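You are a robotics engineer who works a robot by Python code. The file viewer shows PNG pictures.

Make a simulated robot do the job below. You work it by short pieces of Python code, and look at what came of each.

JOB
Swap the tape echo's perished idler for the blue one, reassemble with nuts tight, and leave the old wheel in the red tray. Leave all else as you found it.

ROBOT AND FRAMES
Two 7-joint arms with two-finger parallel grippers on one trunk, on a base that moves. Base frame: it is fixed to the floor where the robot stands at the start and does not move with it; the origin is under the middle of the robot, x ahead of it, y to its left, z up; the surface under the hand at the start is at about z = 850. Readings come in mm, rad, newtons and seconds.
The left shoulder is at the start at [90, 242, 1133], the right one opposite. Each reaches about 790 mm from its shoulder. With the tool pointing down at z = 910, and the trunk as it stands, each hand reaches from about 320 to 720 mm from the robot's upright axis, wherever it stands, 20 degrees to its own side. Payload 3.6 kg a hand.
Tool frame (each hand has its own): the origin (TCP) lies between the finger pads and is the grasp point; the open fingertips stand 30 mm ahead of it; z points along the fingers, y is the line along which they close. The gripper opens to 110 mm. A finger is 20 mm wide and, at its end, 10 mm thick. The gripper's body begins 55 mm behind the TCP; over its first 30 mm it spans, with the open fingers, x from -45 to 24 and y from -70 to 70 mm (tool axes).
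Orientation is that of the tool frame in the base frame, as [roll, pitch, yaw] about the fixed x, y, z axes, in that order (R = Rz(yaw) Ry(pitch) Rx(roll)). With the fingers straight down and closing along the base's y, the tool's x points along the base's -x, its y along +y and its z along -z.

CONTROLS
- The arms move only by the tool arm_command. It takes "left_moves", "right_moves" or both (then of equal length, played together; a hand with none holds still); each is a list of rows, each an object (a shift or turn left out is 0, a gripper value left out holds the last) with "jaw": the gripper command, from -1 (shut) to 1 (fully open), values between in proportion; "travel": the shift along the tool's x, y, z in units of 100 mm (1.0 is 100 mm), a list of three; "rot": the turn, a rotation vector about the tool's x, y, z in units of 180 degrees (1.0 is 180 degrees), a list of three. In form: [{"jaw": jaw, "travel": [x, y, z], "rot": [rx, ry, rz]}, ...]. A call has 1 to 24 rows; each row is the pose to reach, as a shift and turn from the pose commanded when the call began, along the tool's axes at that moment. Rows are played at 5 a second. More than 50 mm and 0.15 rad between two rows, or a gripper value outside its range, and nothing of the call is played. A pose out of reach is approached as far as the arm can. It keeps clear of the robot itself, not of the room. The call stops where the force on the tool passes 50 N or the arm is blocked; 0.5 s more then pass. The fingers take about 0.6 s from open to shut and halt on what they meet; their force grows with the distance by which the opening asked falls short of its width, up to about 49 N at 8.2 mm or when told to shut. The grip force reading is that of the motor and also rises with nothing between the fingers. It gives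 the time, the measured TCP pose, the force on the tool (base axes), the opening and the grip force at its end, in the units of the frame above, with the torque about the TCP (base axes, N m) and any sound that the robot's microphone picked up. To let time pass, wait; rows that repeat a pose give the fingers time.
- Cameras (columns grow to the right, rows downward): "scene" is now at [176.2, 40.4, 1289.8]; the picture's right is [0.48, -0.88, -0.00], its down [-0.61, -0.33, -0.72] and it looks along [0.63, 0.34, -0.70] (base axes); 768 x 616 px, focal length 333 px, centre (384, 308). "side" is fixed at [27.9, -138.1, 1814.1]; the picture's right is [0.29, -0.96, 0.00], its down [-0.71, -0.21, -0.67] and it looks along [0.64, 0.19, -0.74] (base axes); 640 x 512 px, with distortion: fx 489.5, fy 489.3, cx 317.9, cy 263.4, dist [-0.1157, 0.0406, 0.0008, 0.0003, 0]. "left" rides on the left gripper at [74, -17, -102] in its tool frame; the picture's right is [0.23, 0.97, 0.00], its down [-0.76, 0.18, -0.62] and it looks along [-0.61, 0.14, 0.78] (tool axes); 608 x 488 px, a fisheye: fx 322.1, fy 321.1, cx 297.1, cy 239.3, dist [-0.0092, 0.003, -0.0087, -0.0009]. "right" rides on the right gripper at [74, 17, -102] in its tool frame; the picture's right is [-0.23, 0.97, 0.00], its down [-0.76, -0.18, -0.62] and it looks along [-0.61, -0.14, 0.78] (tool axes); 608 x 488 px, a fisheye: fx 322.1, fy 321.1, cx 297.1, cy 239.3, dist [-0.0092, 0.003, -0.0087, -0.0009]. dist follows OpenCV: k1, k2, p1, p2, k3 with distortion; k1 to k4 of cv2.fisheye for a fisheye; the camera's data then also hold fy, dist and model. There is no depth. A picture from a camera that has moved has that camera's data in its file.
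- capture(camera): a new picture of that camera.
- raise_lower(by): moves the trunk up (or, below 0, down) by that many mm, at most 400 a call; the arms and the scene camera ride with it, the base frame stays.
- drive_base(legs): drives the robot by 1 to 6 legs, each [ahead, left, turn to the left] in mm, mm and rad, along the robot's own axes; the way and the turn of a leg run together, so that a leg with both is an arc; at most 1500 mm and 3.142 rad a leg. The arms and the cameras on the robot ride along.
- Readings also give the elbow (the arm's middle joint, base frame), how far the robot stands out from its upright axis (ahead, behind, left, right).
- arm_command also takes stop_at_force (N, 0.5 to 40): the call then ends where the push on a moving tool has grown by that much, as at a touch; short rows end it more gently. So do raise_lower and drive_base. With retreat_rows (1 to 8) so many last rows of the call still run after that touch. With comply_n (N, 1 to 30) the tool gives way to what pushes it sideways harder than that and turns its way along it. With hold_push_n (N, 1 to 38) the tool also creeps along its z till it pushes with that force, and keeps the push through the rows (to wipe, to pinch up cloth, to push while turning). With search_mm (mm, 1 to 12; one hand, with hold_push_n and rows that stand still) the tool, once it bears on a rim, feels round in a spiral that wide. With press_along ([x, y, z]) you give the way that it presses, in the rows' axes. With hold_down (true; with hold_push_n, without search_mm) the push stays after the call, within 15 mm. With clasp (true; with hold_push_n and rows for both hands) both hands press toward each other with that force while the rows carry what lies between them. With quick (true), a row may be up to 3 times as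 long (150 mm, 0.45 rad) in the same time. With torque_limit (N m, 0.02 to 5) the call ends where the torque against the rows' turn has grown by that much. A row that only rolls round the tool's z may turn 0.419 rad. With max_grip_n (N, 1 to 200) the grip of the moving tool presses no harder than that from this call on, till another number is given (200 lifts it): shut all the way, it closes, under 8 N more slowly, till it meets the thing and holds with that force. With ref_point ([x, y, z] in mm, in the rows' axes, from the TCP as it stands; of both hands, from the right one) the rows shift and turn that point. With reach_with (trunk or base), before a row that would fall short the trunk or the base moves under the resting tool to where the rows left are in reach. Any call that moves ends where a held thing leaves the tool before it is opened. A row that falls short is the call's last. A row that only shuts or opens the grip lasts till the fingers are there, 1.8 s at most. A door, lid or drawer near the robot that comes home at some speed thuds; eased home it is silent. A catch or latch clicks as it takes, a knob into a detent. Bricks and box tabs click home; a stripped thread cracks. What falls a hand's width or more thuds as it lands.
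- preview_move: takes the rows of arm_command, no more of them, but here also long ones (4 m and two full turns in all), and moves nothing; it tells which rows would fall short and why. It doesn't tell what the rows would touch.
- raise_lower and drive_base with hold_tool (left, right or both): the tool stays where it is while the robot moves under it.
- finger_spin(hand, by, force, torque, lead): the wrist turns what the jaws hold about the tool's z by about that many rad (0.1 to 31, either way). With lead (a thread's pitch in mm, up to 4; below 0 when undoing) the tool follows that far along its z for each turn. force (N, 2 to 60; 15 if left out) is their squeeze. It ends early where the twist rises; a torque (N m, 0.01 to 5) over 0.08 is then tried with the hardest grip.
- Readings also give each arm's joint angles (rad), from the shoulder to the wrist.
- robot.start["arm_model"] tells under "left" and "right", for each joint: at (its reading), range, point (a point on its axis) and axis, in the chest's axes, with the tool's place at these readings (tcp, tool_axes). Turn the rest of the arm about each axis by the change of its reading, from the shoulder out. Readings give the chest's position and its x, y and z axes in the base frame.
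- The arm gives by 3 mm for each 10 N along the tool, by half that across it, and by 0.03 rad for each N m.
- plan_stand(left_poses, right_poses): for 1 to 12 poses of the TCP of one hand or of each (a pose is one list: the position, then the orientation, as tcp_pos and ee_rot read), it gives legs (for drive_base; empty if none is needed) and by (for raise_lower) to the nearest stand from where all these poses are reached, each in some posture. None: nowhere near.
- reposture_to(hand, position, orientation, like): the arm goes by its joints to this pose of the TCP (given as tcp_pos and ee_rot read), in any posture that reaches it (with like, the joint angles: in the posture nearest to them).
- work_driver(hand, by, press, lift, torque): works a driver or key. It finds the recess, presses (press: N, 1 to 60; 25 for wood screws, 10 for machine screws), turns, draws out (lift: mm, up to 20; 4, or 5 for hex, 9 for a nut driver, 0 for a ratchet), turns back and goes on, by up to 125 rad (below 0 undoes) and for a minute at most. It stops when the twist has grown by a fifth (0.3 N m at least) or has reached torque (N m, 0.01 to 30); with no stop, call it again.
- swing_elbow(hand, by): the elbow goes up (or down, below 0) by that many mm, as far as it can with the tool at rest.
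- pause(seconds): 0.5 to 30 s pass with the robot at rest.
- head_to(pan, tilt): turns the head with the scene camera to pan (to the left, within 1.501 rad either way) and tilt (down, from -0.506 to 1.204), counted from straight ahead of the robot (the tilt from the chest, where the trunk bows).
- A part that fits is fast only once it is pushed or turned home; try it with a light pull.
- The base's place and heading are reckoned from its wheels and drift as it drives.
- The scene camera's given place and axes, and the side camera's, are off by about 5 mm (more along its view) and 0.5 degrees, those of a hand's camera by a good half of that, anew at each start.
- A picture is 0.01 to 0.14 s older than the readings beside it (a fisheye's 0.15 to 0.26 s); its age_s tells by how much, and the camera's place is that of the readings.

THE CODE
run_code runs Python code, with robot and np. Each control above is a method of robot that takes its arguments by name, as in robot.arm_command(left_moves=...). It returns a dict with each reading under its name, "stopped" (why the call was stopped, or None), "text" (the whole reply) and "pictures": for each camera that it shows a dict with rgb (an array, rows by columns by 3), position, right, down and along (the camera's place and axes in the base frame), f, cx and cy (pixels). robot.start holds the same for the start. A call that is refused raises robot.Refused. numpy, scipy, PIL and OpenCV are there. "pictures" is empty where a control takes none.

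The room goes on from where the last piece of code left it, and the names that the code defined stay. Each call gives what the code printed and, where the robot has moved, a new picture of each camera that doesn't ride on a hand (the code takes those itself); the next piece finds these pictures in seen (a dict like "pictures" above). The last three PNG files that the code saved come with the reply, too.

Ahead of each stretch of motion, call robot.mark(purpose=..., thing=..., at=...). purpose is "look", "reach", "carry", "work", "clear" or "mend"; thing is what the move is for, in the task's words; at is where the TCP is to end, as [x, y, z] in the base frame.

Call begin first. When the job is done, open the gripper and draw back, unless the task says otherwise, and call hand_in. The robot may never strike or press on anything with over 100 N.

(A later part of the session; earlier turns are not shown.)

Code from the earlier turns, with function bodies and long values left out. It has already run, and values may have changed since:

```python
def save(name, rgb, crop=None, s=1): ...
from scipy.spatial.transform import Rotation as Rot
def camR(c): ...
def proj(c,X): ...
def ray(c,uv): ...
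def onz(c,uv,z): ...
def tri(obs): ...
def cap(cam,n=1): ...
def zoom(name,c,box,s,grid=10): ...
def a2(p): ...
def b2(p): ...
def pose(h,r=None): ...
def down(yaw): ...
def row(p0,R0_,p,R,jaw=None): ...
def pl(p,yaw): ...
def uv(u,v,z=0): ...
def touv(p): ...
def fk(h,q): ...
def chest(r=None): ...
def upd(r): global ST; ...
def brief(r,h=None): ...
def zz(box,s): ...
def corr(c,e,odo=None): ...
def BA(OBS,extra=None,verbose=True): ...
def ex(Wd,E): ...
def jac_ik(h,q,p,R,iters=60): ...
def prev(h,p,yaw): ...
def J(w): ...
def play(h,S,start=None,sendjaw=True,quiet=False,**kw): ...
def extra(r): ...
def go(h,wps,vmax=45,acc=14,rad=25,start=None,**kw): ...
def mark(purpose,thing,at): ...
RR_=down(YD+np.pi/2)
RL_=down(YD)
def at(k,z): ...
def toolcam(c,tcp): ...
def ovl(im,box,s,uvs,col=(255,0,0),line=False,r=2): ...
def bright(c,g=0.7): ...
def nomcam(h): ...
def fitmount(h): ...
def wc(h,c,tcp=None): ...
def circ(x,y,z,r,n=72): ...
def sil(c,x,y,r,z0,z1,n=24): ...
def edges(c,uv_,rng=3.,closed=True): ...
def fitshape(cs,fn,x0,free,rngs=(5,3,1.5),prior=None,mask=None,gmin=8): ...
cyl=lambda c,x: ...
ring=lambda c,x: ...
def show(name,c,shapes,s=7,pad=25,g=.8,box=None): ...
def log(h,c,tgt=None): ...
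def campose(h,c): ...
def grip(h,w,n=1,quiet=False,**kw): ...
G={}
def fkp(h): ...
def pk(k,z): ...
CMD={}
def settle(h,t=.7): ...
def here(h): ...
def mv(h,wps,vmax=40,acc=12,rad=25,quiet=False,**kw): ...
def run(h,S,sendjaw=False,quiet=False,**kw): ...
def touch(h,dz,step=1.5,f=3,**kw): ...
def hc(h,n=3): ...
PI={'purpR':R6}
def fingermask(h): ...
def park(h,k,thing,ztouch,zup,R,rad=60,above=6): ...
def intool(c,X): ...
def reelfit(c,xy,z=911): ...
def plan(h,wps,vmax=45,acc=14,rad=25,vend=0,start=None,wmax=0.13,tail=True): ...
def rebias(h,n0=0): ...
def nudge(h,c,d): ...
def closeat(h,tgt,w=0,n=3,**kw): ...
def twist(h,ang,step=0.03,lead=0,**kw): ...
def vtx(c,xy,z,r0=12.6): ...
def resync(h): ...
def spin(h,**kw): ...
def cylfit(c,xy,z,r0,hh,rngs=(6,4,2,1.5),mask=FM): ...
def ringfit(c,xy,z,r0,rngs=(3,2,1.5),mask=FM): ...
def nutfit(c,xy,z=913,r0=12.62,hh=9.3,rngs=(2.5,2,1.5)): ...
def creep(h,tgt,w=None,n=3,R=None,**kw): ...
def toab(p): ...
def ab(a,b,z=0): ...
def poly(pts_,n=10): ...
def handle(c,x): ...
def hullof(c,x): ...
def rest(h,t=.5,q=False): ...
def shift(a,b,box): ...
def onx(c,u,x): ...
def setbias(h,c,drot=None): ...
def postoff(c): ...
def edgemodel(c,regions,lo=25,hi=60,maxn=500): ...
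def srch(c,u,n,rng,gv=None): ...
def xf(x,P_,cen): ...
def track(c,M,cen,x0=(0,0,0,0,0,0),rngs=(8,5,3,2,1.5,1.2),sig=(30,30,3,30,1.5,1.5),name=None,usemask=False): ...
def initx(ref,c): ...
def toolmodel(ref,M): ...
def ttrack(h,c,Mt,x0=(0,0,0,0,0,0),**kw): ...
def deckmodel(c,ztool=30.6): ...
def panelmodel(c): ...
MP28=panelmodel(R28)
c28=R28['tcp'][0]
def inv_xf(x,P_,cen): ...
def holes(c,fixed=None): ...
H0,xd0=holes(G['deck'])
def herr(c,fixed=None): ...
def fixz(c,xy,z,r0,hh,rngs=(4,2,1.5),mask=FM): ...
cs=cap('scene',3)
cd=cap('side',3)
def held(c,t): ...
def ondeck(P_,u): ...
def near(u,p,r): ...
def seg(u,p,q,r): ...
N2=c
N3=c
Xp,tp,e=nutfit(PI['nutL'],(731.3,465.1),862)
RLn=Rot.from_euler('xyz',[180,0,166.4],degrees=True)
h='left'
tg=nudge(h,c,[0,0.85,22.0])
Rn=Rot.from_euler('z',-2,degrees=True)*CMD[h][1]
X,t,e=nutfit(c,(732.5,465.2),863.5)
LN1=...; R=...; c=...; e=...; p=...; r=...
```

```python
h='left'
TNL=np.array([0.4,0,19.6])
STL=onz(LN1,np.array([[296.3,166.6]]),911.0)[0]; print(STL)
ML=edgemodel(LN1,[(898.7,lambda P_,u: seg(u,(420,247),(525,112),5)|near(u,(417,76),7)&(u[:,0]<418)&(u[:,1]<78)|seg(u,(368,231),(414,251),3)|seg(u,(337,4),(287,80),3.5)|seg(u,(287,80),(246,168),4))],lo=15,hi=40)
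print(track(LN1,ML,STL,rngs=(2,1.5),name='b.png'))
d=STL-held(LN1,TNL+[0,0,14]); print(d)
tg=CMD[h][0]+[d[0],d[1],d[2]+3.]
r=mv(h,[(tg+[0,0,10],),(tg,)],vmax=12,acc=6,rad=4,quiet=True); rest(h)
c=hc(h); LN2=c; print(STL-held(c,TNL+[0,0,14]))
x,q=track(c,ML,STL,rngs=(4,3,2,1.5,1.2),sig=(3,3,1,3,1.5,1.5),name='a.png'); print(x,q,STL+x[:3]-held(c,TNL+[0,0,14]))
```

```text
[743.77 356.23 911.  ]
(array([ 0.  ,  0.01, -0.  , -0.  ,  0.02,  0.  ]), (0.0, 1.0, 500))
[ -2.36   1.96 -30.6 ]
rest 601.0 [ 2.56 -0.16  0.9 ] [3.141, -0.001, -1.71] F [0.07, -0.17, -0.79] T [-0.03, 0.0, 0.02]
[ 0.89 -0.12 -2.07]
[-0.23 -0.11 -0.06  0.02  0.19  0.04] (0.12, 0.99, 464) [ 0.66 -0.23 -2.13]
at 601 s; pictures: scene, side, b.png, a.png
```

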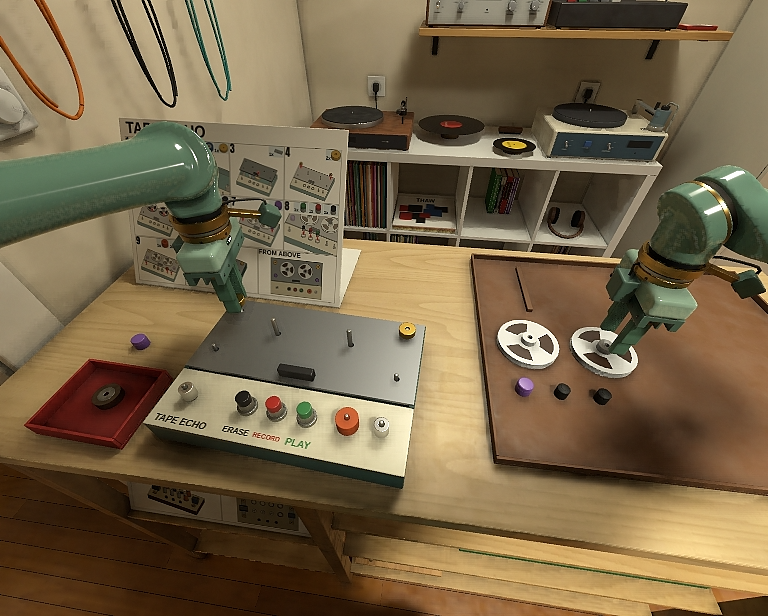

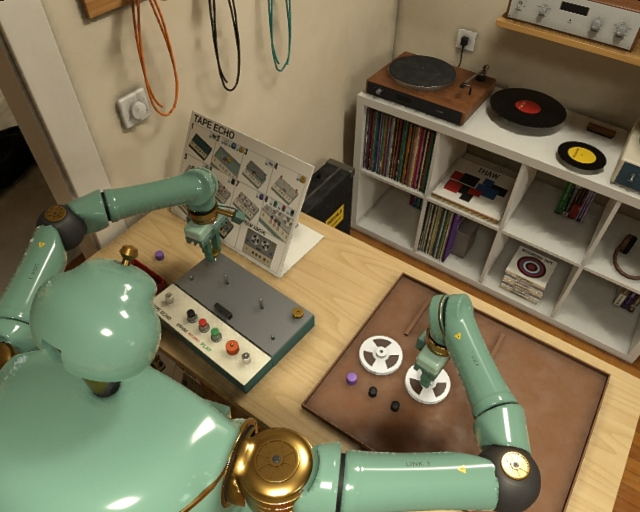

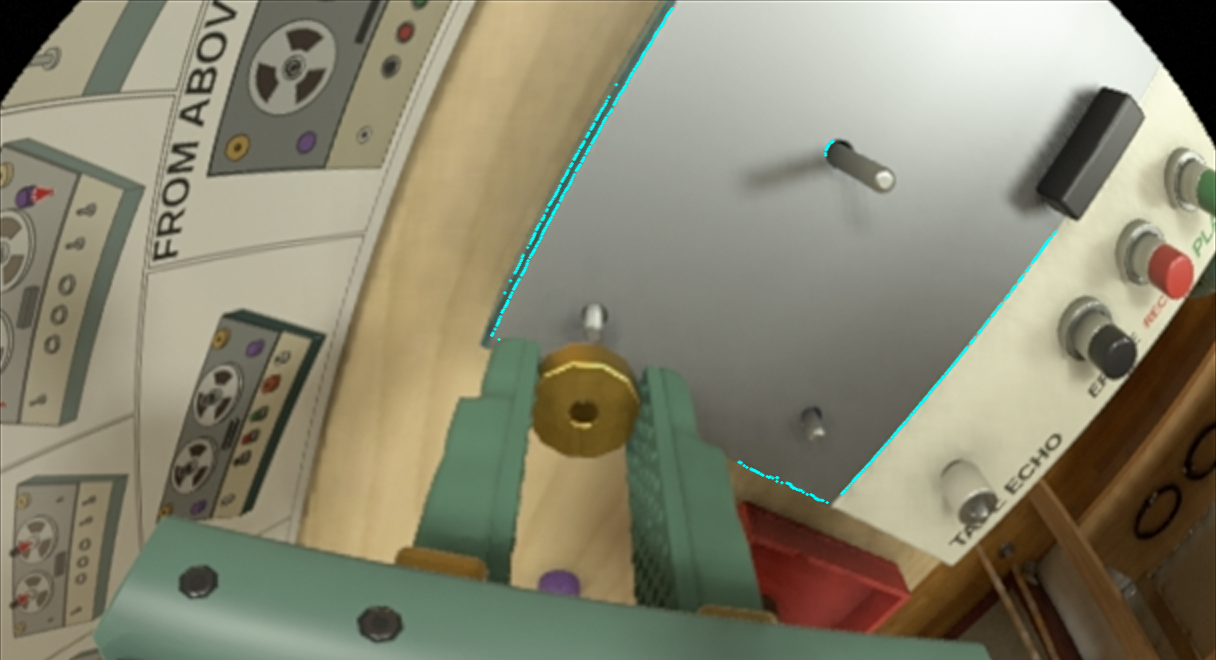

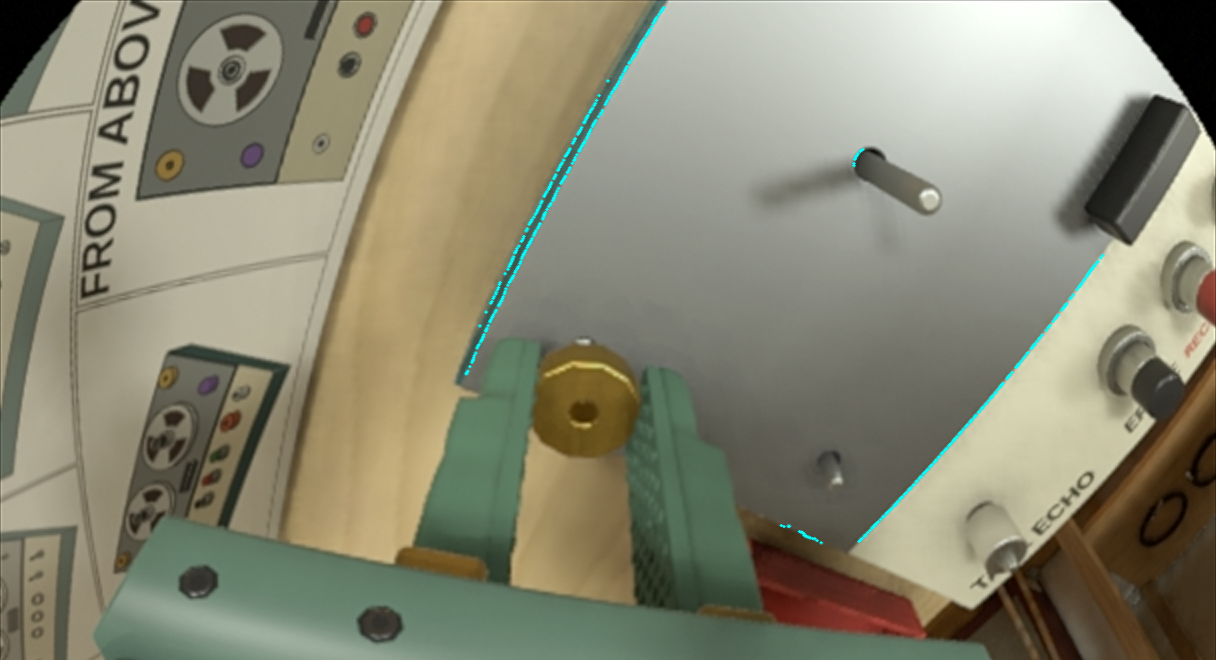

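```python
h='left'
p,R=CMD[h]; dxy=np.array([0.6,-0.2,0])
S=[(p+dxy*min(1,(i+1)/2)+[0,0,-z],R,None) for i,z in enumerate([.6,1.5,2.7,4,5.4,6.8,8.2,9.4,10.5,11.5,12.4,13.2])]
r=run(h,S,stop_at_force=5); rest(h)
c=hc(h); LN3=c; print(c['tcp'][0],held(c,TNL))
x,q=track(c,ML,STL,rngs=(4,3,2,1.5,1.2),sig=(3,3,1,3,1.5,1.5)); print(x,q,STL+x[:3]-held(c,TNL))
save('a.png',zoom(None,bright(c,.8),(240,140,360,250),7))
```

```text
t=603.4 stopped=stopped in row 9 (left hand): the force on the tool changed by as much as was asked; the commanded pose now lies on the row's line, as far along as the tool got
 left p=[743.5 356.6 937.3] rpy=[3.141, -0.001, -1.71] F=[1.2, -1.1, -0.2] T=[-0.01, -0.03, 0.02] open=23.5 g=29.3 q=[1.883, 0.344, -1.784, 1.178, 2.274, -1.745, 2.784]
  >> ["left joints allow a turn about the tool's z of: [6.283, -0.524]", "stopped in row 9 (left hand): the force on the tool changed by as much as was asked; the commanded pose now lies on the row's line, as far along as the tool got"]
  cmd [742.04 357.56 937.3 ] read-cmd [ 1.46 -0.96  0.  ] cam-cmd [ 0.32 -1.62  0.88] rot [-1.73  0.67  1.88]
rest 603.9 [ 1.46 -0.96  0.  ] [3.141, -0.001, -1.71] F [1.07, -0.76, -0.76] T [0.0, -0.01, 0.02]
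[742.93 356.28 937.74] [742.86 355.86 918.14]
[-1.05 -0.04 -0.41  0.31  2.03  0.02] (0.1, 0.98, 459) [-0.13  0.33 -7.56]
at 604 s; pictures: scene, side, a.png
```

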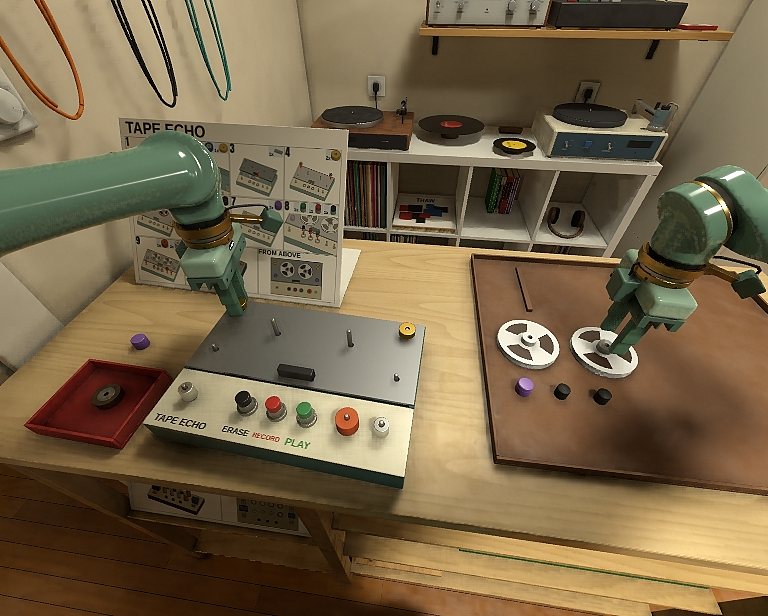

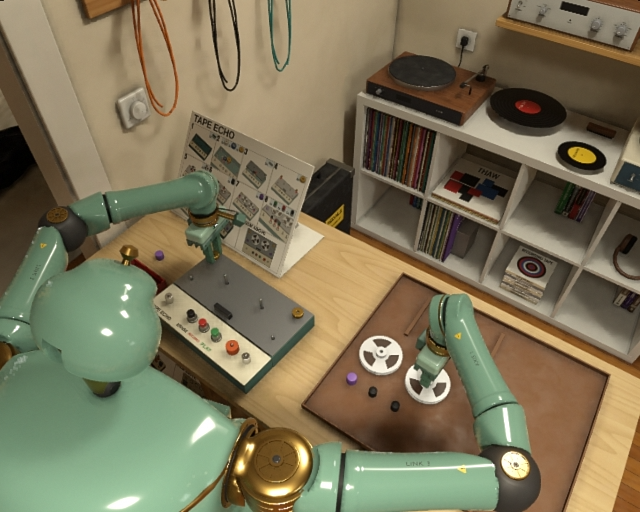

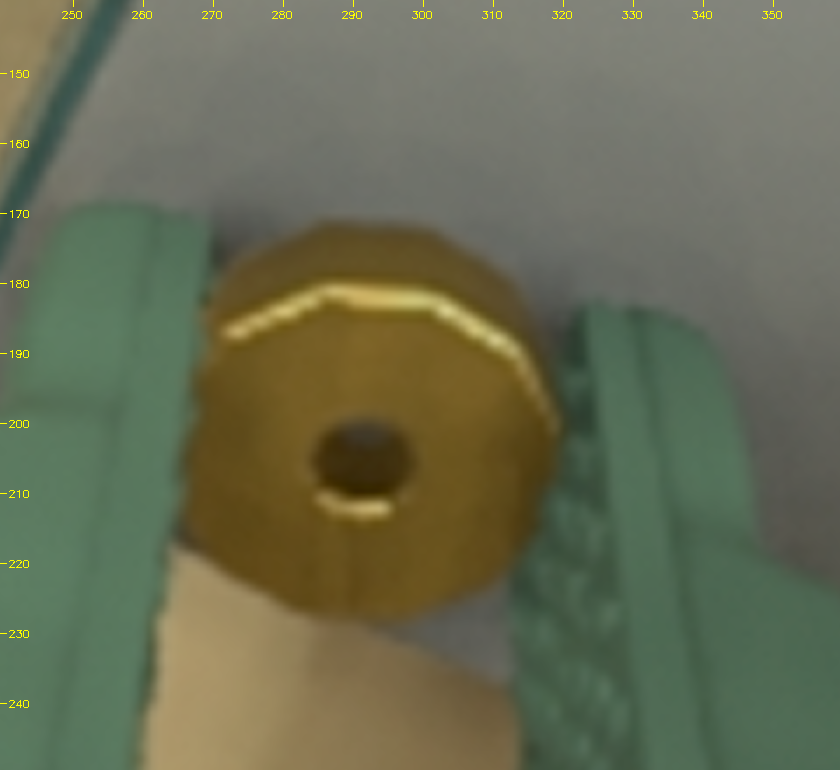

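```python
h='left'
mark('work','left brass nut',[743.8,355.8,932.5])
p,R=CMD[h]
r=run(h,[(p+[0.1,-0.1,-1.0],R,None)],quiet=True); print(r['left_ft_force'])
r=spin(h,by=31,lead=1,force=15,torque=0.3)
c=hc(h); LN4=c; Xn,tn,e=nutfit(c,(743.8,355.8),914,rngs=(4,2.5,2,1.5)); print(Xn,tn,e,vtx(c,Xn[:2],Xn[2]))
save('a.png',np.hstack([zoom(None,bright(k,.8),(235,140,355,250),6) for k in (c,G['nutL'])]))
```

```text
[-1.0, -0.9, 1.5]
t=663.1 stopped=None
 left p=[743.1 357.2 935. ] rpy=[3.133, 0.007, -0.854] F=[0.0, 0.3, 0.5] T=[-0.02, -0.01, 0.01] open=37.8 g=0.0 q=[1.468, 0.269, -1.004, 1.164, 2.009, -2.4, -2.344]
  >> ['fingers rolled: 21.118', 'strokes: 7']
{'stopped': None, 't': 663.1, 'fingers rolled': 21.118, 'strokes': 7}
[742.81 356.6  912.87] [-0.04 -0.17 21.72] 0.2846625299084766 (np.float64(29.117604758872478), np.float64(0.12115163743353467))
at 663 s; pictures: scene, side, a.png
```

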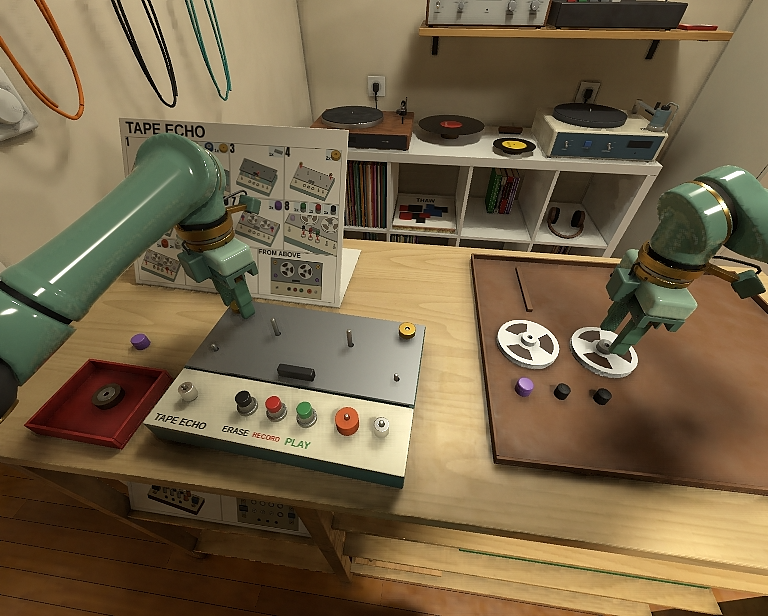

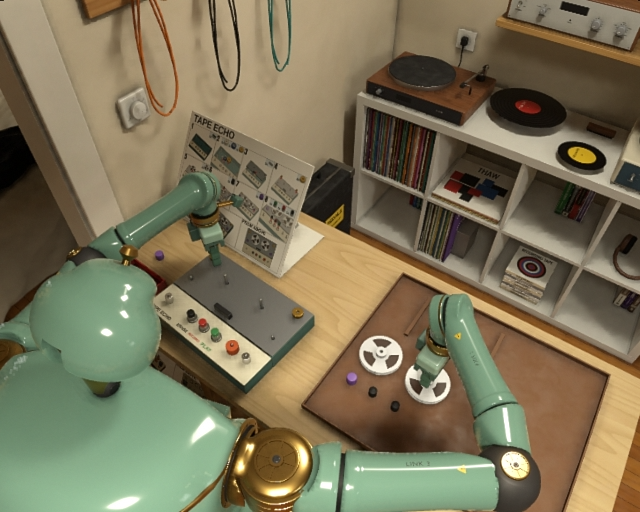

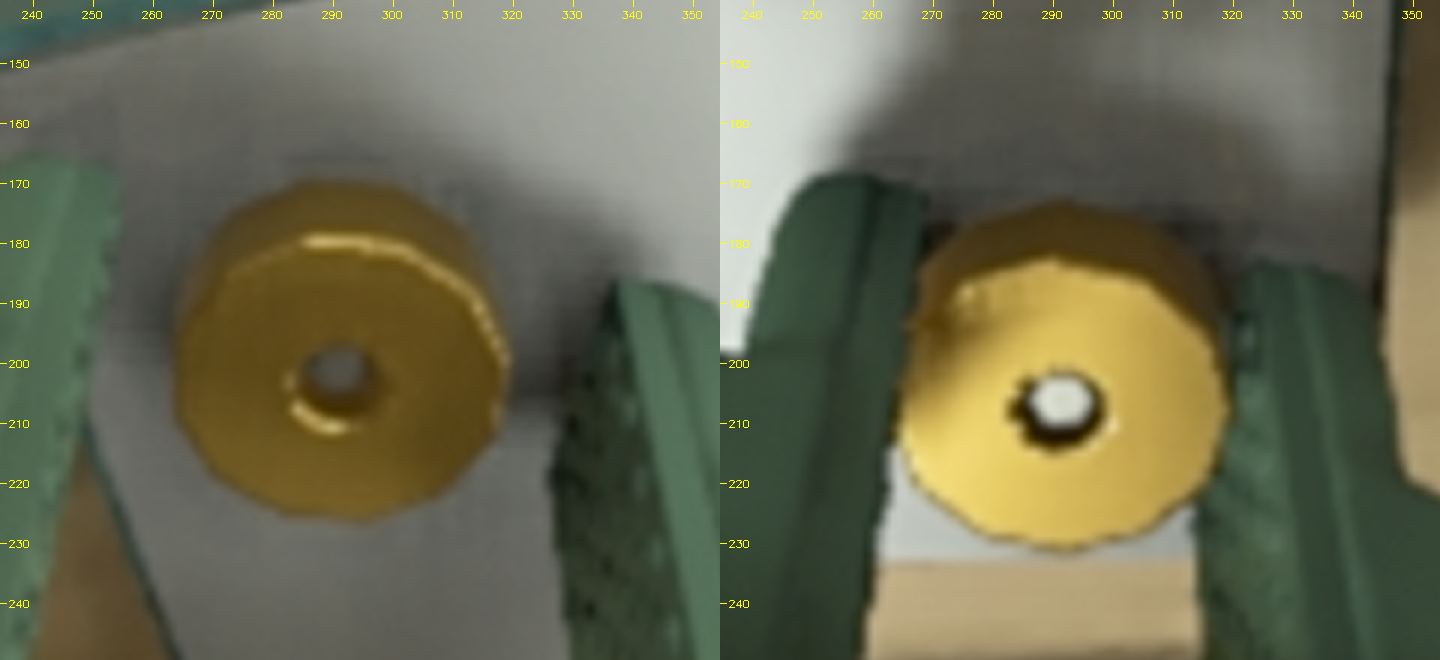

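```python
h='left'
r=spin(h,by=15,lead=1,force=15,torque=0.3)
c=hc(h); LN5=c; Xn,tn,e=nutfit(c,(743.3,356),912.5,rngs=(4,2.5,2,1.5)); print(Xn,tn,e,vtx(c,Xn[:2],Xn[2]))
save('a.png',np.hstack([zoom(None,bright(k,.8),(235,140,355,250),6) for k in (c,G['nutL'])]))
```

```text
t=697.0 stopped=the twist at the wrist rose to the torque asked for
 left p=[743.7 357.4 936.3] rpy=[3.138, 0.016, -0.458] F=[0.6, 0.2, 0.1] T=[0.0, -0.01, -0.02] open=37.2 g=0.0 q=[1.52, 0.288, -1.107, 1.152, 2.039, -2.311, -1.988]
  >> ['fingers rolled: 5.882', 'strokes: 4', 'stopped: the twist at the wrist rose to the torque asked for']
{'stopped': 'the twist at the wrist rose to the torque asked for', 't': 697.0, 'fingers rolled': 5.882, 'strokes': 4}
[743.47 356.47 914.3 ] [ 0.19 -0.07 21.18] 0.294796702949485 (np.float64(25.208041963690107), np.float64(0.1738948139772992))
at 697 s; pictures: scene, side, a.png
```

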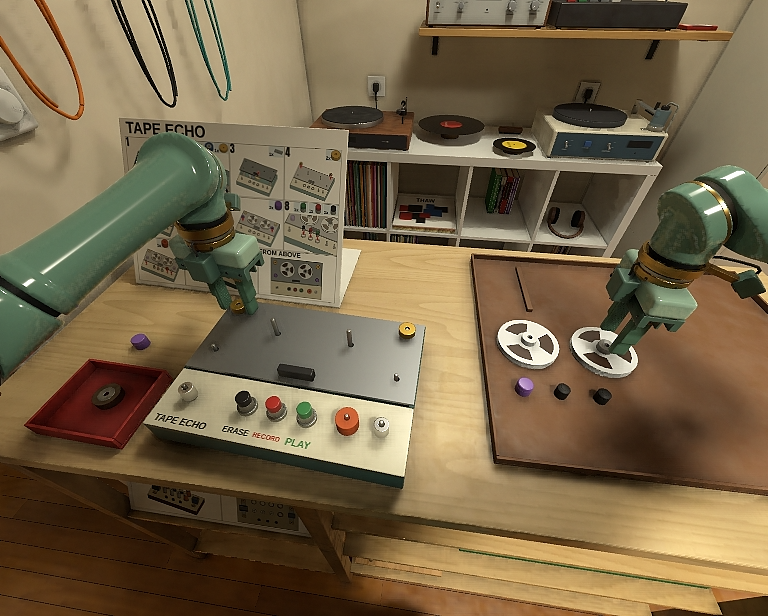

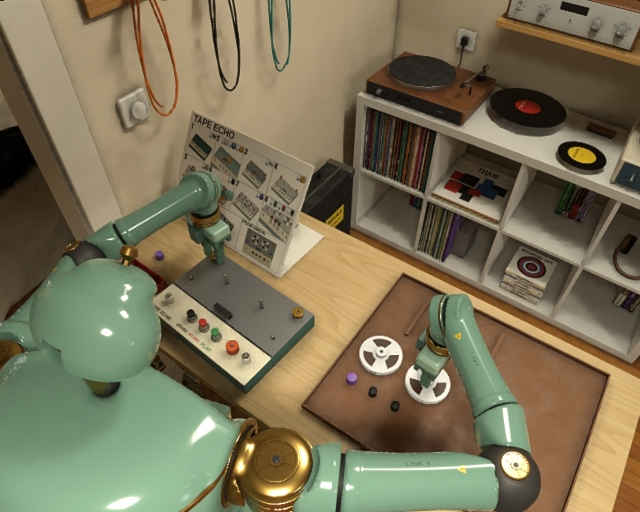

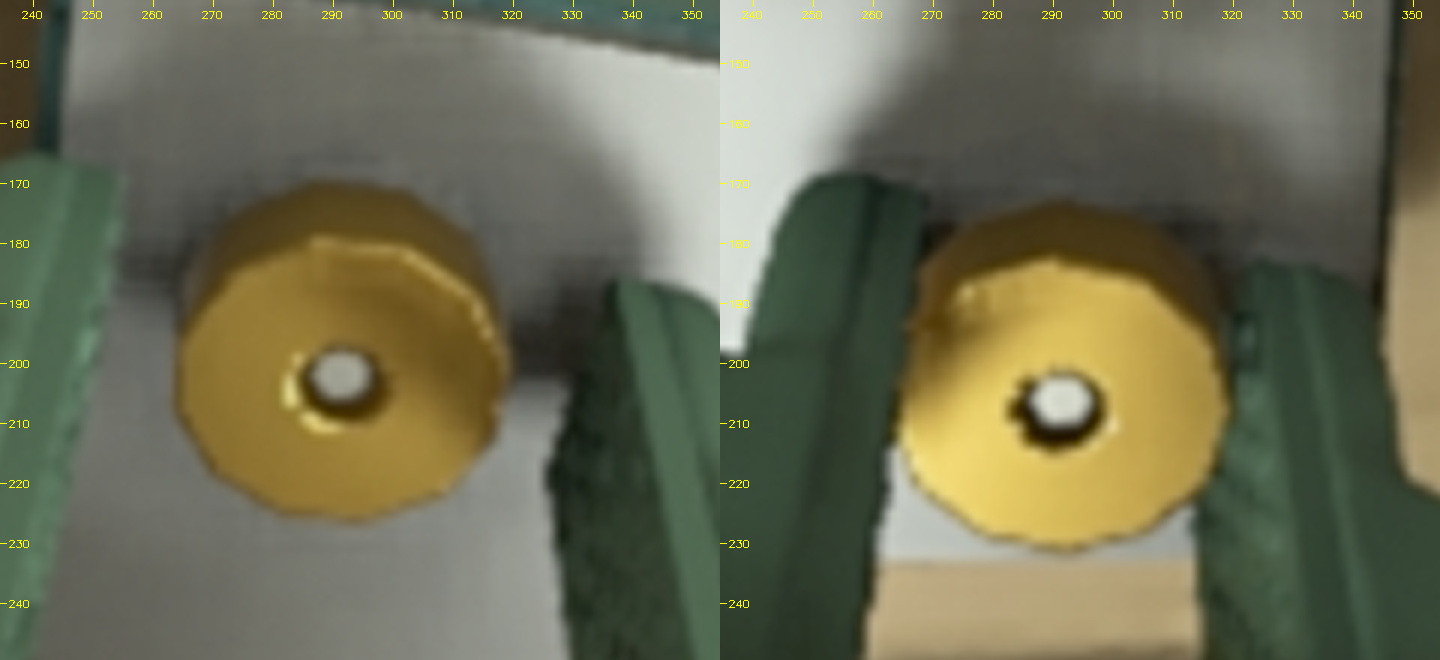

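```python
def studdepth(c,xy,z):
    X,t,e=nutfit(c,xy,z,rngs=(4,2.5,2,1.5)); u0=proj(c,X)[0]
    b=(int(u0[0])-7,int(u0[1])-8,int(u0[0])+8,int(u0[1])+6); im=c['rgb'][b[1]:b[3],b[0]:b[2]].astype(float)
    w=im[...,2]-0.0; w=np.clip(w-0.6*w.max()-0.4*np.percentile(w,20),0,None); yy,xx=np.mgrid[b[1]:b[3],b[0]:b[2]]
    w*= (im[...,2]>0.62*im[...,0]); u=np.array([(w*xx).sum(),(w*yy).sum()])/w.sum()
    k=(proj(c,X-[0,0,1])[0]-u0); return round(float((u-u0)@k/(k@k)),2)
for nm,cc,xy in (('R orig',G['nutR'],(639,101)),('R 22rad',N2,(638.7,102)),('R now',N3,(639,100.6)),('L orig',G['nutL'],(744.3,355.6)),('L 21rad',LN4,(742.8,356.6)),('L now',LN5,(743.5,356.4))): print(nm,studdepth(cc,xy,913))
h='left'; p,R=CMD[h]
mark('clear','left brass nut',[747,529.3,920])
r=mv(h,[(np.r_[p[:2],990],Rot.from_euler('xyz',[180,0,-26],degrees=True)),([745,445,990],Rot.from_euler('xyz',[180,0,65],degrees=True)),([746.5,529.6,975],RL_,34),([746.5,529.6,920],)],vmax=40,acc=12,rad=[35,40,35])
h='right'; c=hc(h); X,t,e=reelfit(c,(575.3,-211.8),865.3); print(X,t,e); RH=c
print(reelfit(PI['reelL'],(575.3,-211.8),865.3),reelfit(G['reelL'],(679.7,295.3),910))
show('a.png',c,[ring(c,[X[0],X[1],47,X[2]])],s=4,pad=20)
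```

```text
R orig 1.74
R 22rad 1.93
R now 1.75
L orig 0.95
L 21rad 2.26
L now 1.85
t=704.3 stopped=None
 left p=[746.4 532.  919.3] rpy=[3.138, -0.002, 2.741] F=[-0.6, -0.4, -0.3] T=[0.0, 0.02, 0.01] open=34.4 g=0.1 q=[1.791, 0.698, -1.677, 1.211, 2.175, -1.798, 0.672]
  >> ["left joints allow a turn about the tool's z of: [3.84, -2.618]"]
  cmd [746.5 529.6 920. ] read-cmd [-0.1  2.4 -0.7] cam-cmd [ 0.12  2.04 -1.58] rot [ 4.26  0.37 -2.6 ]
[ 575.6  -212.25  865.69] [-0.77  0.39 51.88] 0.20216080021977118
(array([ 575.44, -211.4 ,  865.23]), array([-0.79,  0.15, 31.41]), 0.15497503448678854) (array([679.06, 295.34, 909.99]), array([-0.81,  0.15, 31.48]), 0.19107108214111712)
at 704 s; pictures: scene, side, a.png
```

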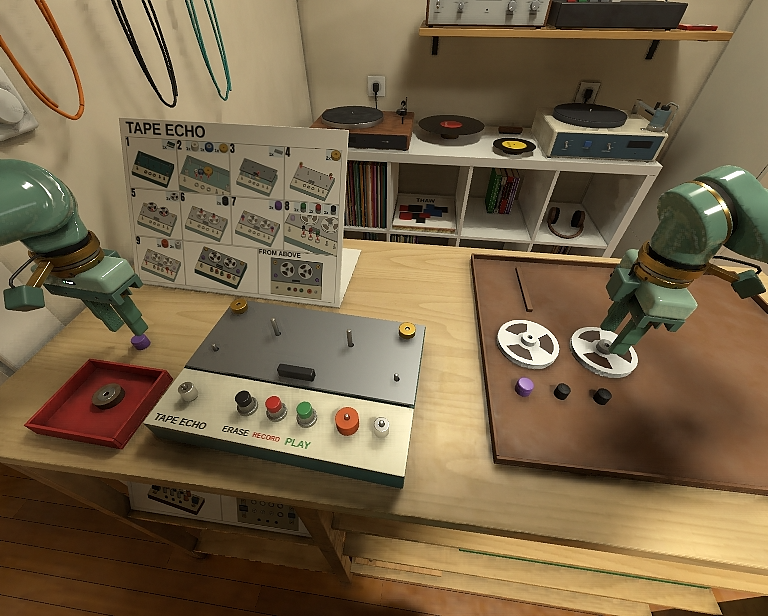

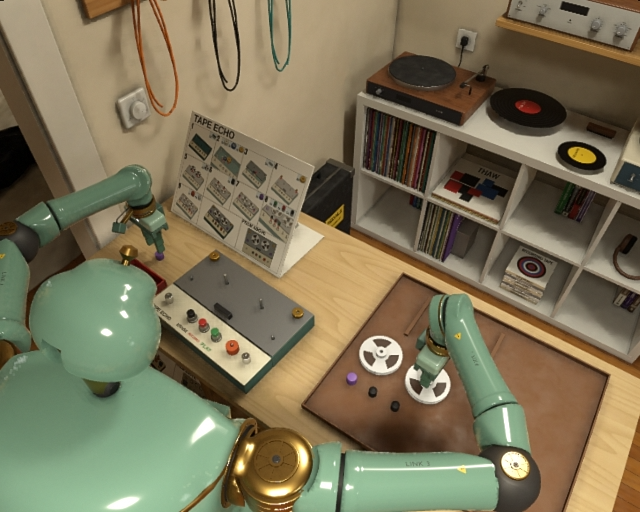

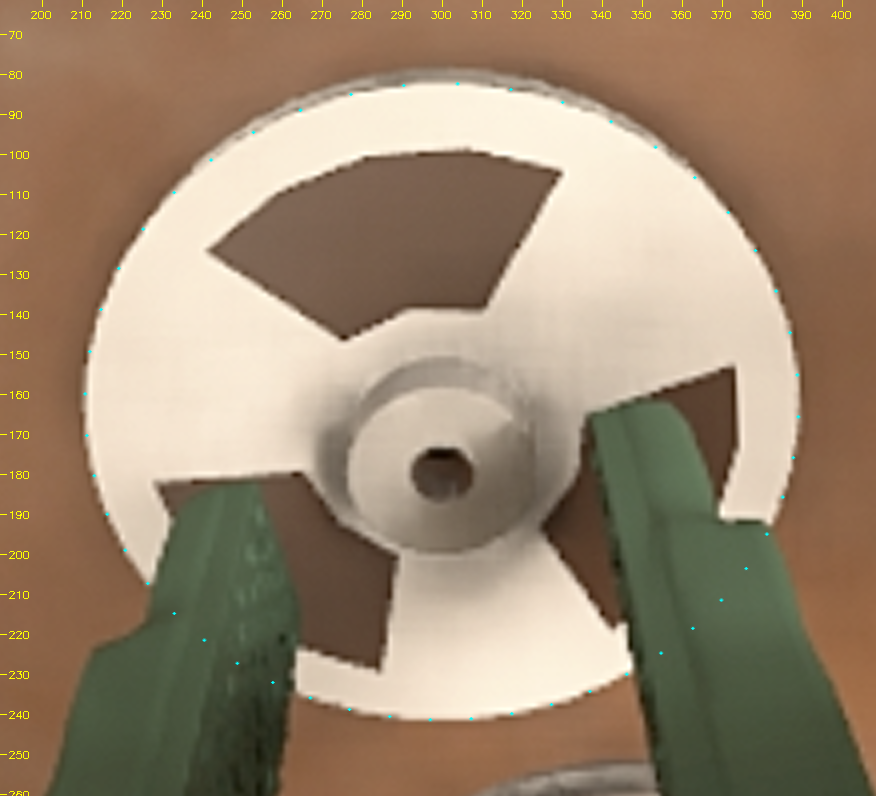

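```python
h='right'
SP={}
for k,xy in (('reelL',(679.7,295.3)),('reelR',(635.3,187.6))):
    Xr,tr,e=reelfit(G[k],xy,910); x,q=track(G[k],MP28,c28,rngs=(6,4,2,1.5,1.2)); SP[k]=inv_xf(x,Xr[None],c28)[0]; print(k,Xr,tr,x,q,SP[k])
print(H0)
mark('reach','left reel',[575.3,-211.8,897])
tg=nudge(h,RH,[0.2,0.25,20.2])
r=mv(h,[(tg,None,31)],vmax=12,acc=6,quiet=True)
r=grip(h,0,max_grip_n=30)
c=hc(h); X,TR,e=reelfit(c,(575.5,-212),865.5); print(X,TR,e)
if 21<r['right_opening']<25:
    p,R=CMD[h]; mark('carry','left reel',[679.7,295.3,941.3])
    r=mv(h,[(np.r_[p[:2],995],),([679.3,294.0,993],RR_),([679.3,294.0,981],)],vmax=45,acc=12,rad=[60,8]); rest(h)
    c=hc(h); RH1=c; pn=held(c,TR); X,t,e=reelfit(c,pn[:2],pn[2]); x,q=track(c,MP28,c28,rngs=(6,4,2,1.5,1.2),name='a.png'); print(X,t,e,x,q)
    print('err',xf(x,SP['reelL'][None],c28)[0]-X)
```

```text
reelL [679.06 295.34 909.99] [-0.81  0.15 31.48] [ 2.23  1.6  -0.69  9.17 -5.54 19.91] (0.25, 0.85, 456) [678.33 293.35 912.45]
reelR [636.17 187.53 909.66] [ 0.1   0.17 31.12] [-0.15 -1.06 -0.18 -0.28 -0.08 -6.4 ] (0.25, 0.81, 659) [635.93 188.61 909.59]
[[635.59 188.77 900.98]
 [679.47 295.61 900.3 ]
 [639.61 101.18 901.83]
 [744.09 355.55 900.22]
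 [564.52 134.18 900.97]
 [667.49 384.85 899.38]]
t=707.2 stopped=None
 right p=[ 575.2 -213.6  897.8] rpy=[-3.141, 0.002, -1.965] F=[0.7, -0.7, 1.6] T=[0.03, 0.02, -0.04] open=22.8 g=28.6 q=[1.674, 1.391, -1.595, 1.862, -2.164, 1.756, 1.894]
  >> ["right joints allow a turn about the tool's z of: [1.047, -4.887]"]
[ 575.36 -212.08  865.  ] [-1.5   0.18 32.21] 0.18838082199151382
t=711.3 stopped=None
 right p=[678.2 294.  979.1] rpy=[-3.141, 0.002, -1.965] F=[0.6, -0.1, -0.3] T=[0.04, 0.0, -0.02] open=22.8 g=28.5 q=[1.808, -0.105, -1.48, 1.028, -2.269, 2.042, 2.41]
  >> ["right joints allow a turn about the tool's z of: [0.873, -5.411]"]
  cmd [679.3 294.  981. ] read-cmd [-1.1  0.  -1.9] cam-cmd [-0.66 -2.46 -3.57] rot [1.5  1.5  2.04]
rest 711.8 [-1.1 -0.2 -1.8] [-3.141, 0.002, -1.965] F [0.16, -0.07, -0.84] T [0.0, -0.01, -0.01]
[678.77 293.96 946.19] [-1.39  0.2  32.21] 0.16937945806423263 [ 2.64  1.63 -0.62 12.22 -9.1  18.14] (0.19, 0.98, 494)
err [  0.73   1.45 -36.09]
at 712 s; pictures: scene, side, a.png
```

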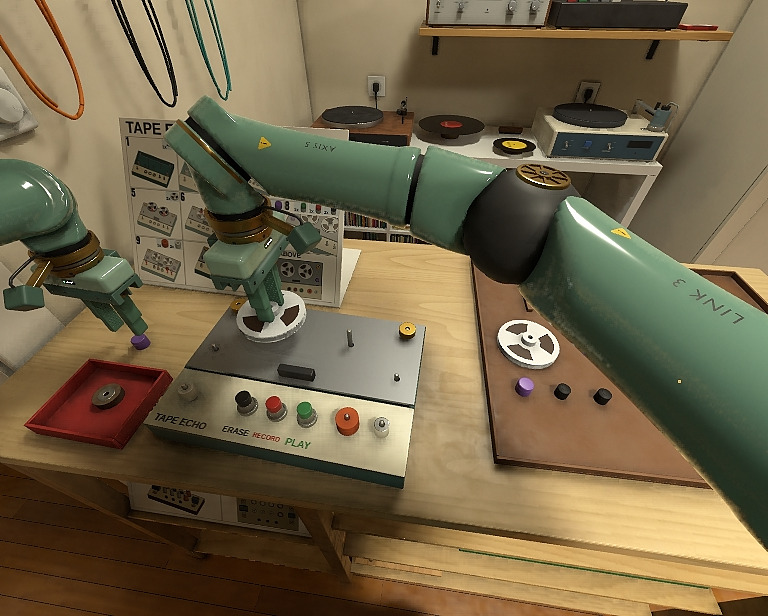

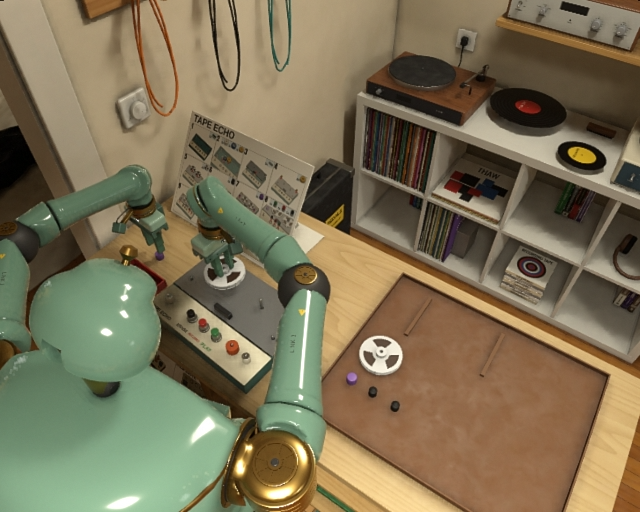

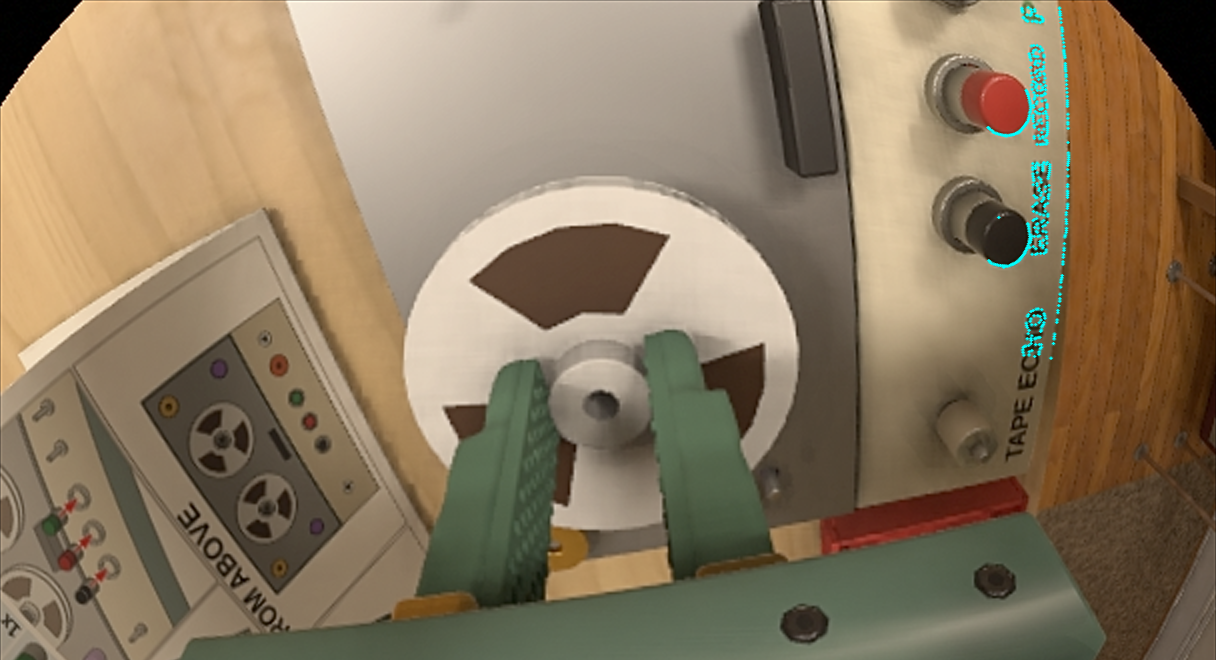

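```python
h='right'
p,R=CMD[h]; dxy=np.array([0.7,1.45,0])
r=run(h,[(p+dxy*.6+[0,0,-.5],R,None),(p+dxy+[0,0,-1.2],R,None)],quiet=True); rest(h,q=True)
c=hc(h); pn=held(c,TR); X,t,e=reelfit(c,pn[:2],pn[2]); x,q=track(c,MP28,c28,rngs=(6,4,2,1.5,1.2)); er=xf(x,SP['reelL'][None],c28)[0]-X; print(X,er)
p,R=CMD[h]; dxy=np.r_[er[:2],0]*0.8
zs=[.8,2,3.3,4.6,6,7.5,10,13.5,17.5,21.5,25.5,29,31.5,33.2,34.5,35.6,36.6,37.6]
r=run(h,[(p+dxy*min(1,(i+1)/2)+[0,0,-z],R,None) for i,z in enumerate(zs)],stop_at_force=5); rest(h)
c=hc(h); pn=held(c,TR); X,t,e=reelfit(c,pn[:2],pn[2]); x,q=track(c,MP28,c28,rngs=(6,4,2,1.5,1.2)); er=xf(x,SP['reelL'][None],c28)[0]-X; print(X,t,er)
save('a.png',np.hstack([zoom(None,bright(k,.9),(180,60,460,300),3) for k in (c,G['reelL'])]))
```

```text
[679.67 294.73 945.16] [  0.42   0.37 -34.48]
t=716.9 stopped=None
 right p=[680.2 294.8 942.5] rpy=[-3.141, 0.004, -1.965] F=[2.0, 1.0, 3.3] T=[0.01, 0.04, -0.03] open=22.8 g=28.7 q=[1.737, -0.106, -1.496, 1.028, -2.292, 1.976, 2.443]
  >> ["right joints allow a turn about the tool's z of: [0.698, -5.585]"]
  cmd [680.34 295.75 942.2 ] read-cmd [-0.14 -0.95  0.3 ] cam-cmd [-0.32 -1.68  1.4 ] rot [ 4.16 -1.    3.34]
rest 717.4 [-0.34 -1.05  0.3 ] [-3.141, 0.004, -1.965] F [1.02, 0.81, 3.62] T [0.03, 0.04, -0.04]
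[680.38 295.93 910.87] [-1.5   0.19 32.15] [-0.24 -0.23 -0.  ]
at 717 s; pictures: scene, side, a.png
```

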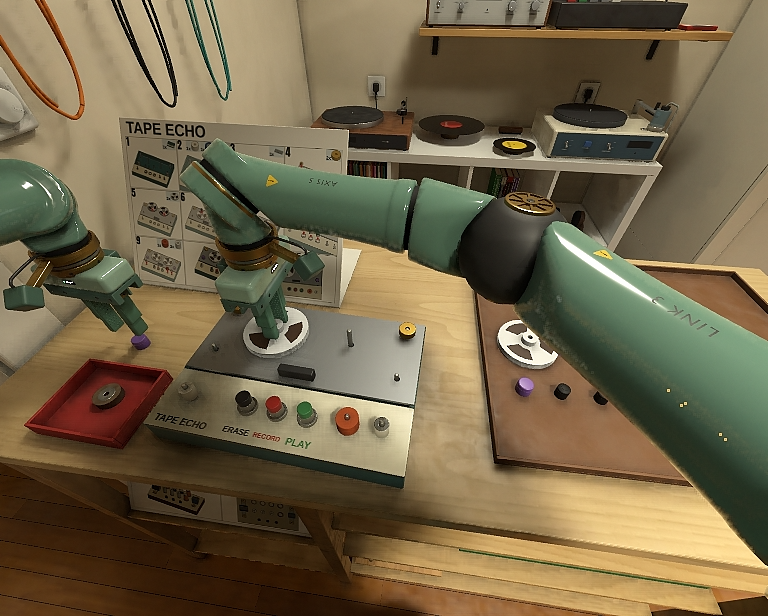

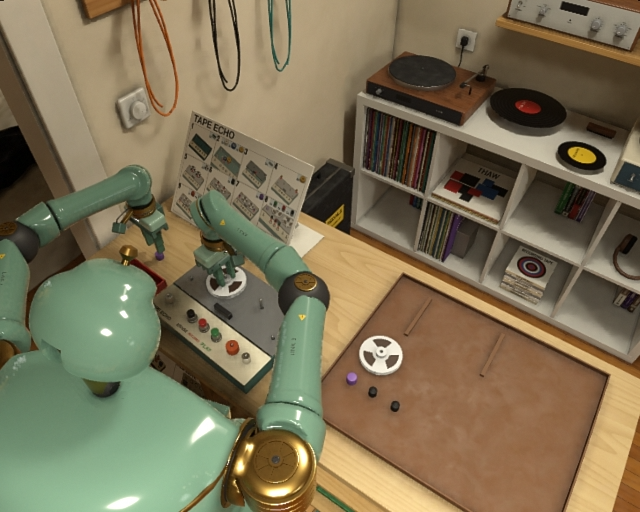

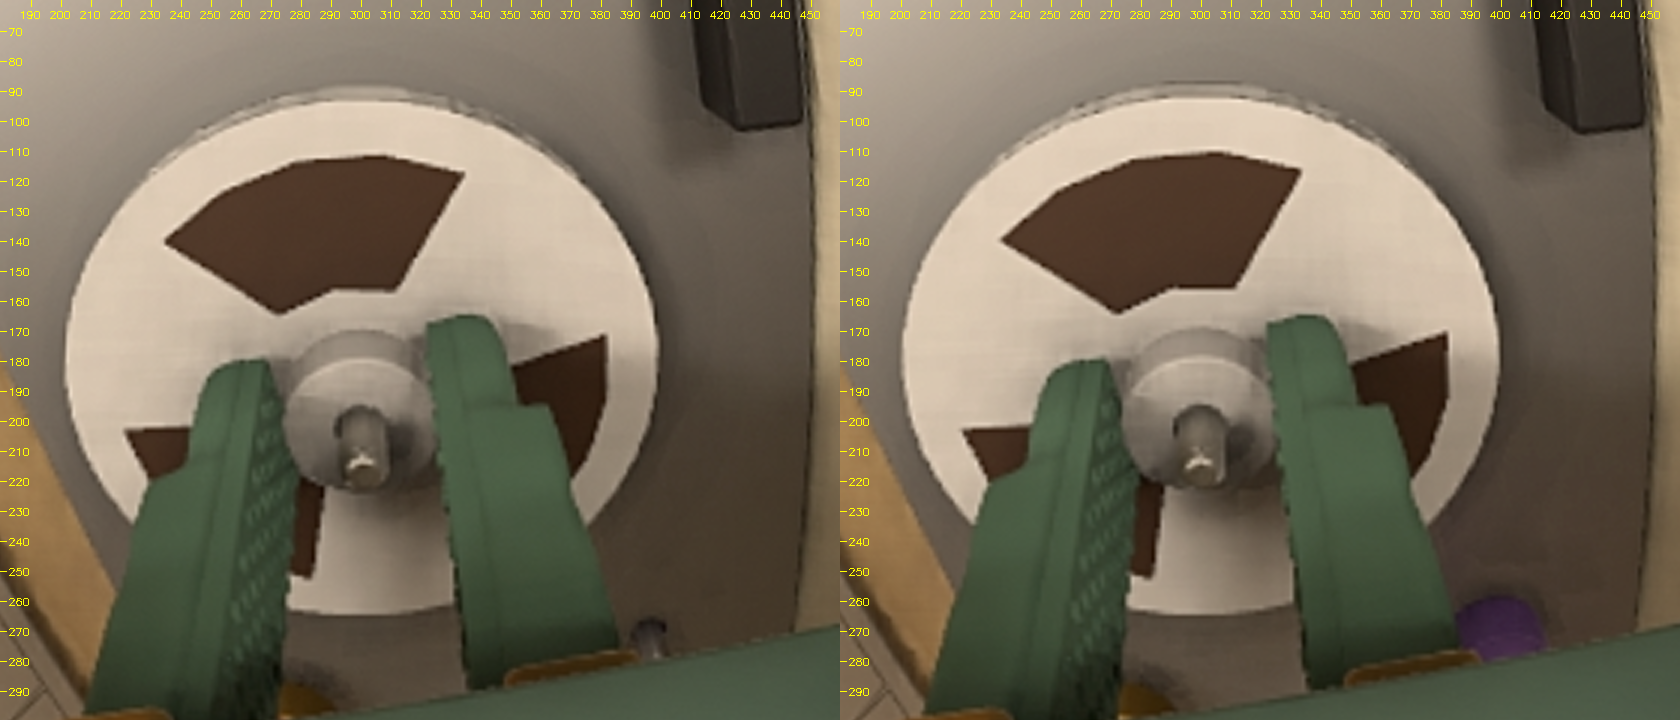

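```python
h='right'
G['reelL2']=c
p,R=CMD[h]
mark('clear','left reel',[p[0],p[1],990])
r=grip(h,35,n=2,quiet=True)
mark('reach','right reel',[614.2,-100.3,897])
r=mv(h,[(np.r_[p[:2],995],),([614.2,-100.0,985],RR_),([614.2,-100.0,919],)],vmax=45,acc=12,rad=[30,50],quiet=True); rest(h)
c=hc(h); X,t,e=reelfit(c,(614.2,-100.3),865.3); print(X,t,e); RH=c
if e<.4 and np.hypot(*t[:2])<6:
    tg=nudge(h,RH,[t[0],t[1]-0.15,t[2]-31.7])
    r=mv(h,[(tg,None,31)],vmax=12,acc=6,quiet=True)
    r=grip(h,0,max_grip_n=30)
    c=hc(h); X,TR,e=reelfit(c,(614.2,-100.3),865.5); print(X,TR,e)
    if 21<r['right_opening']<25:
        p,R=CMD[h]; mark('carry','right reel',[635.6,187.6,941.3])
        r=mv(h,[(np.r_[p[:2],995],),([635.9,187.4,993],RR_),([635.9,187.4,982],)],vmax=45,acc=12,rad=[60,8]); rest(h)
        c=hc(h); RH1=c; pn=held(c,TR); X,t,e=reelfit(c,pn[:2],pn[2]); x,q=track(c,MP28,c28,rngs=(6,4,2,1.5,1.2),name='a.png'); print(X,t,e,x,q)
        er=xf(x,SP['reelR'][None],c28)[0]-X; print('err',er)
```

```text
rest 722.8 [-0.1 -2.2 -1.1] [-3.141, 0.002, -1.965] F [0.03, 0.03, -0.28] T [0.0, -0.04, 0.03]
[ 614.07 -101.14  865.92] [-1.5   0.06 51.87] 0.0882748864218473
t=724.9 stopped=None
 right p=[614.6 -98.5 898.7] rpy=[-3.136, 0.002, -1.963] F=[0.6, -0.1, 1.2] T=[0.02, 0.06, -0.04] open=22.8 g=28.0 q=[1.623, 1.1, -1.515, 1.878, -2.239, 1.831, 2.162]
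  >> ["right joints allow a turn about the tool's z of: [0.873, -5.236]"]
[614.73 -99.84 864.88] [-0.03  0.14 32.84] 0.21512210495686923
t=728.1 stopped=None
 right p=[635.7 186.9 980.6] rpy=[-3.136, 0.002, -1.963] F=[0.8, 0.0, -0.4] T=[0.0, -0.04, 0.0] open=23.4 g=27.5 q=[1.77, 0.298, -1.436, 1.599, -2.295, 2.107, 2.539]
  >> ["right joints allow a turn about the tool's z of: [0.698, -5.585]"]
  cmd [635.9 187.4 982. ] read-cmd [-0.2 -0.5 -1.4] cam-cmd [-0.82 -1.42 -0.41] rot [-0.89 -5.6   1.86]
rest 728.6 [-0.5 -0.4 -1.4] [-3.136, 0.002, -1.963] F [-0.46, 0.23, -0.73] T [0.01, 0.0, -0.03]
[635.13 186.55 948.19] [-0.02  0.13 32.9 ] 0.22430956613315398 [-0.05  0.33 -2.4   0.13  8.7   9.81] (0.19, 0.93, 718)
err [  0.13   2.96 -42.06]
at 729 s; pictures: scene, side, a.png
```

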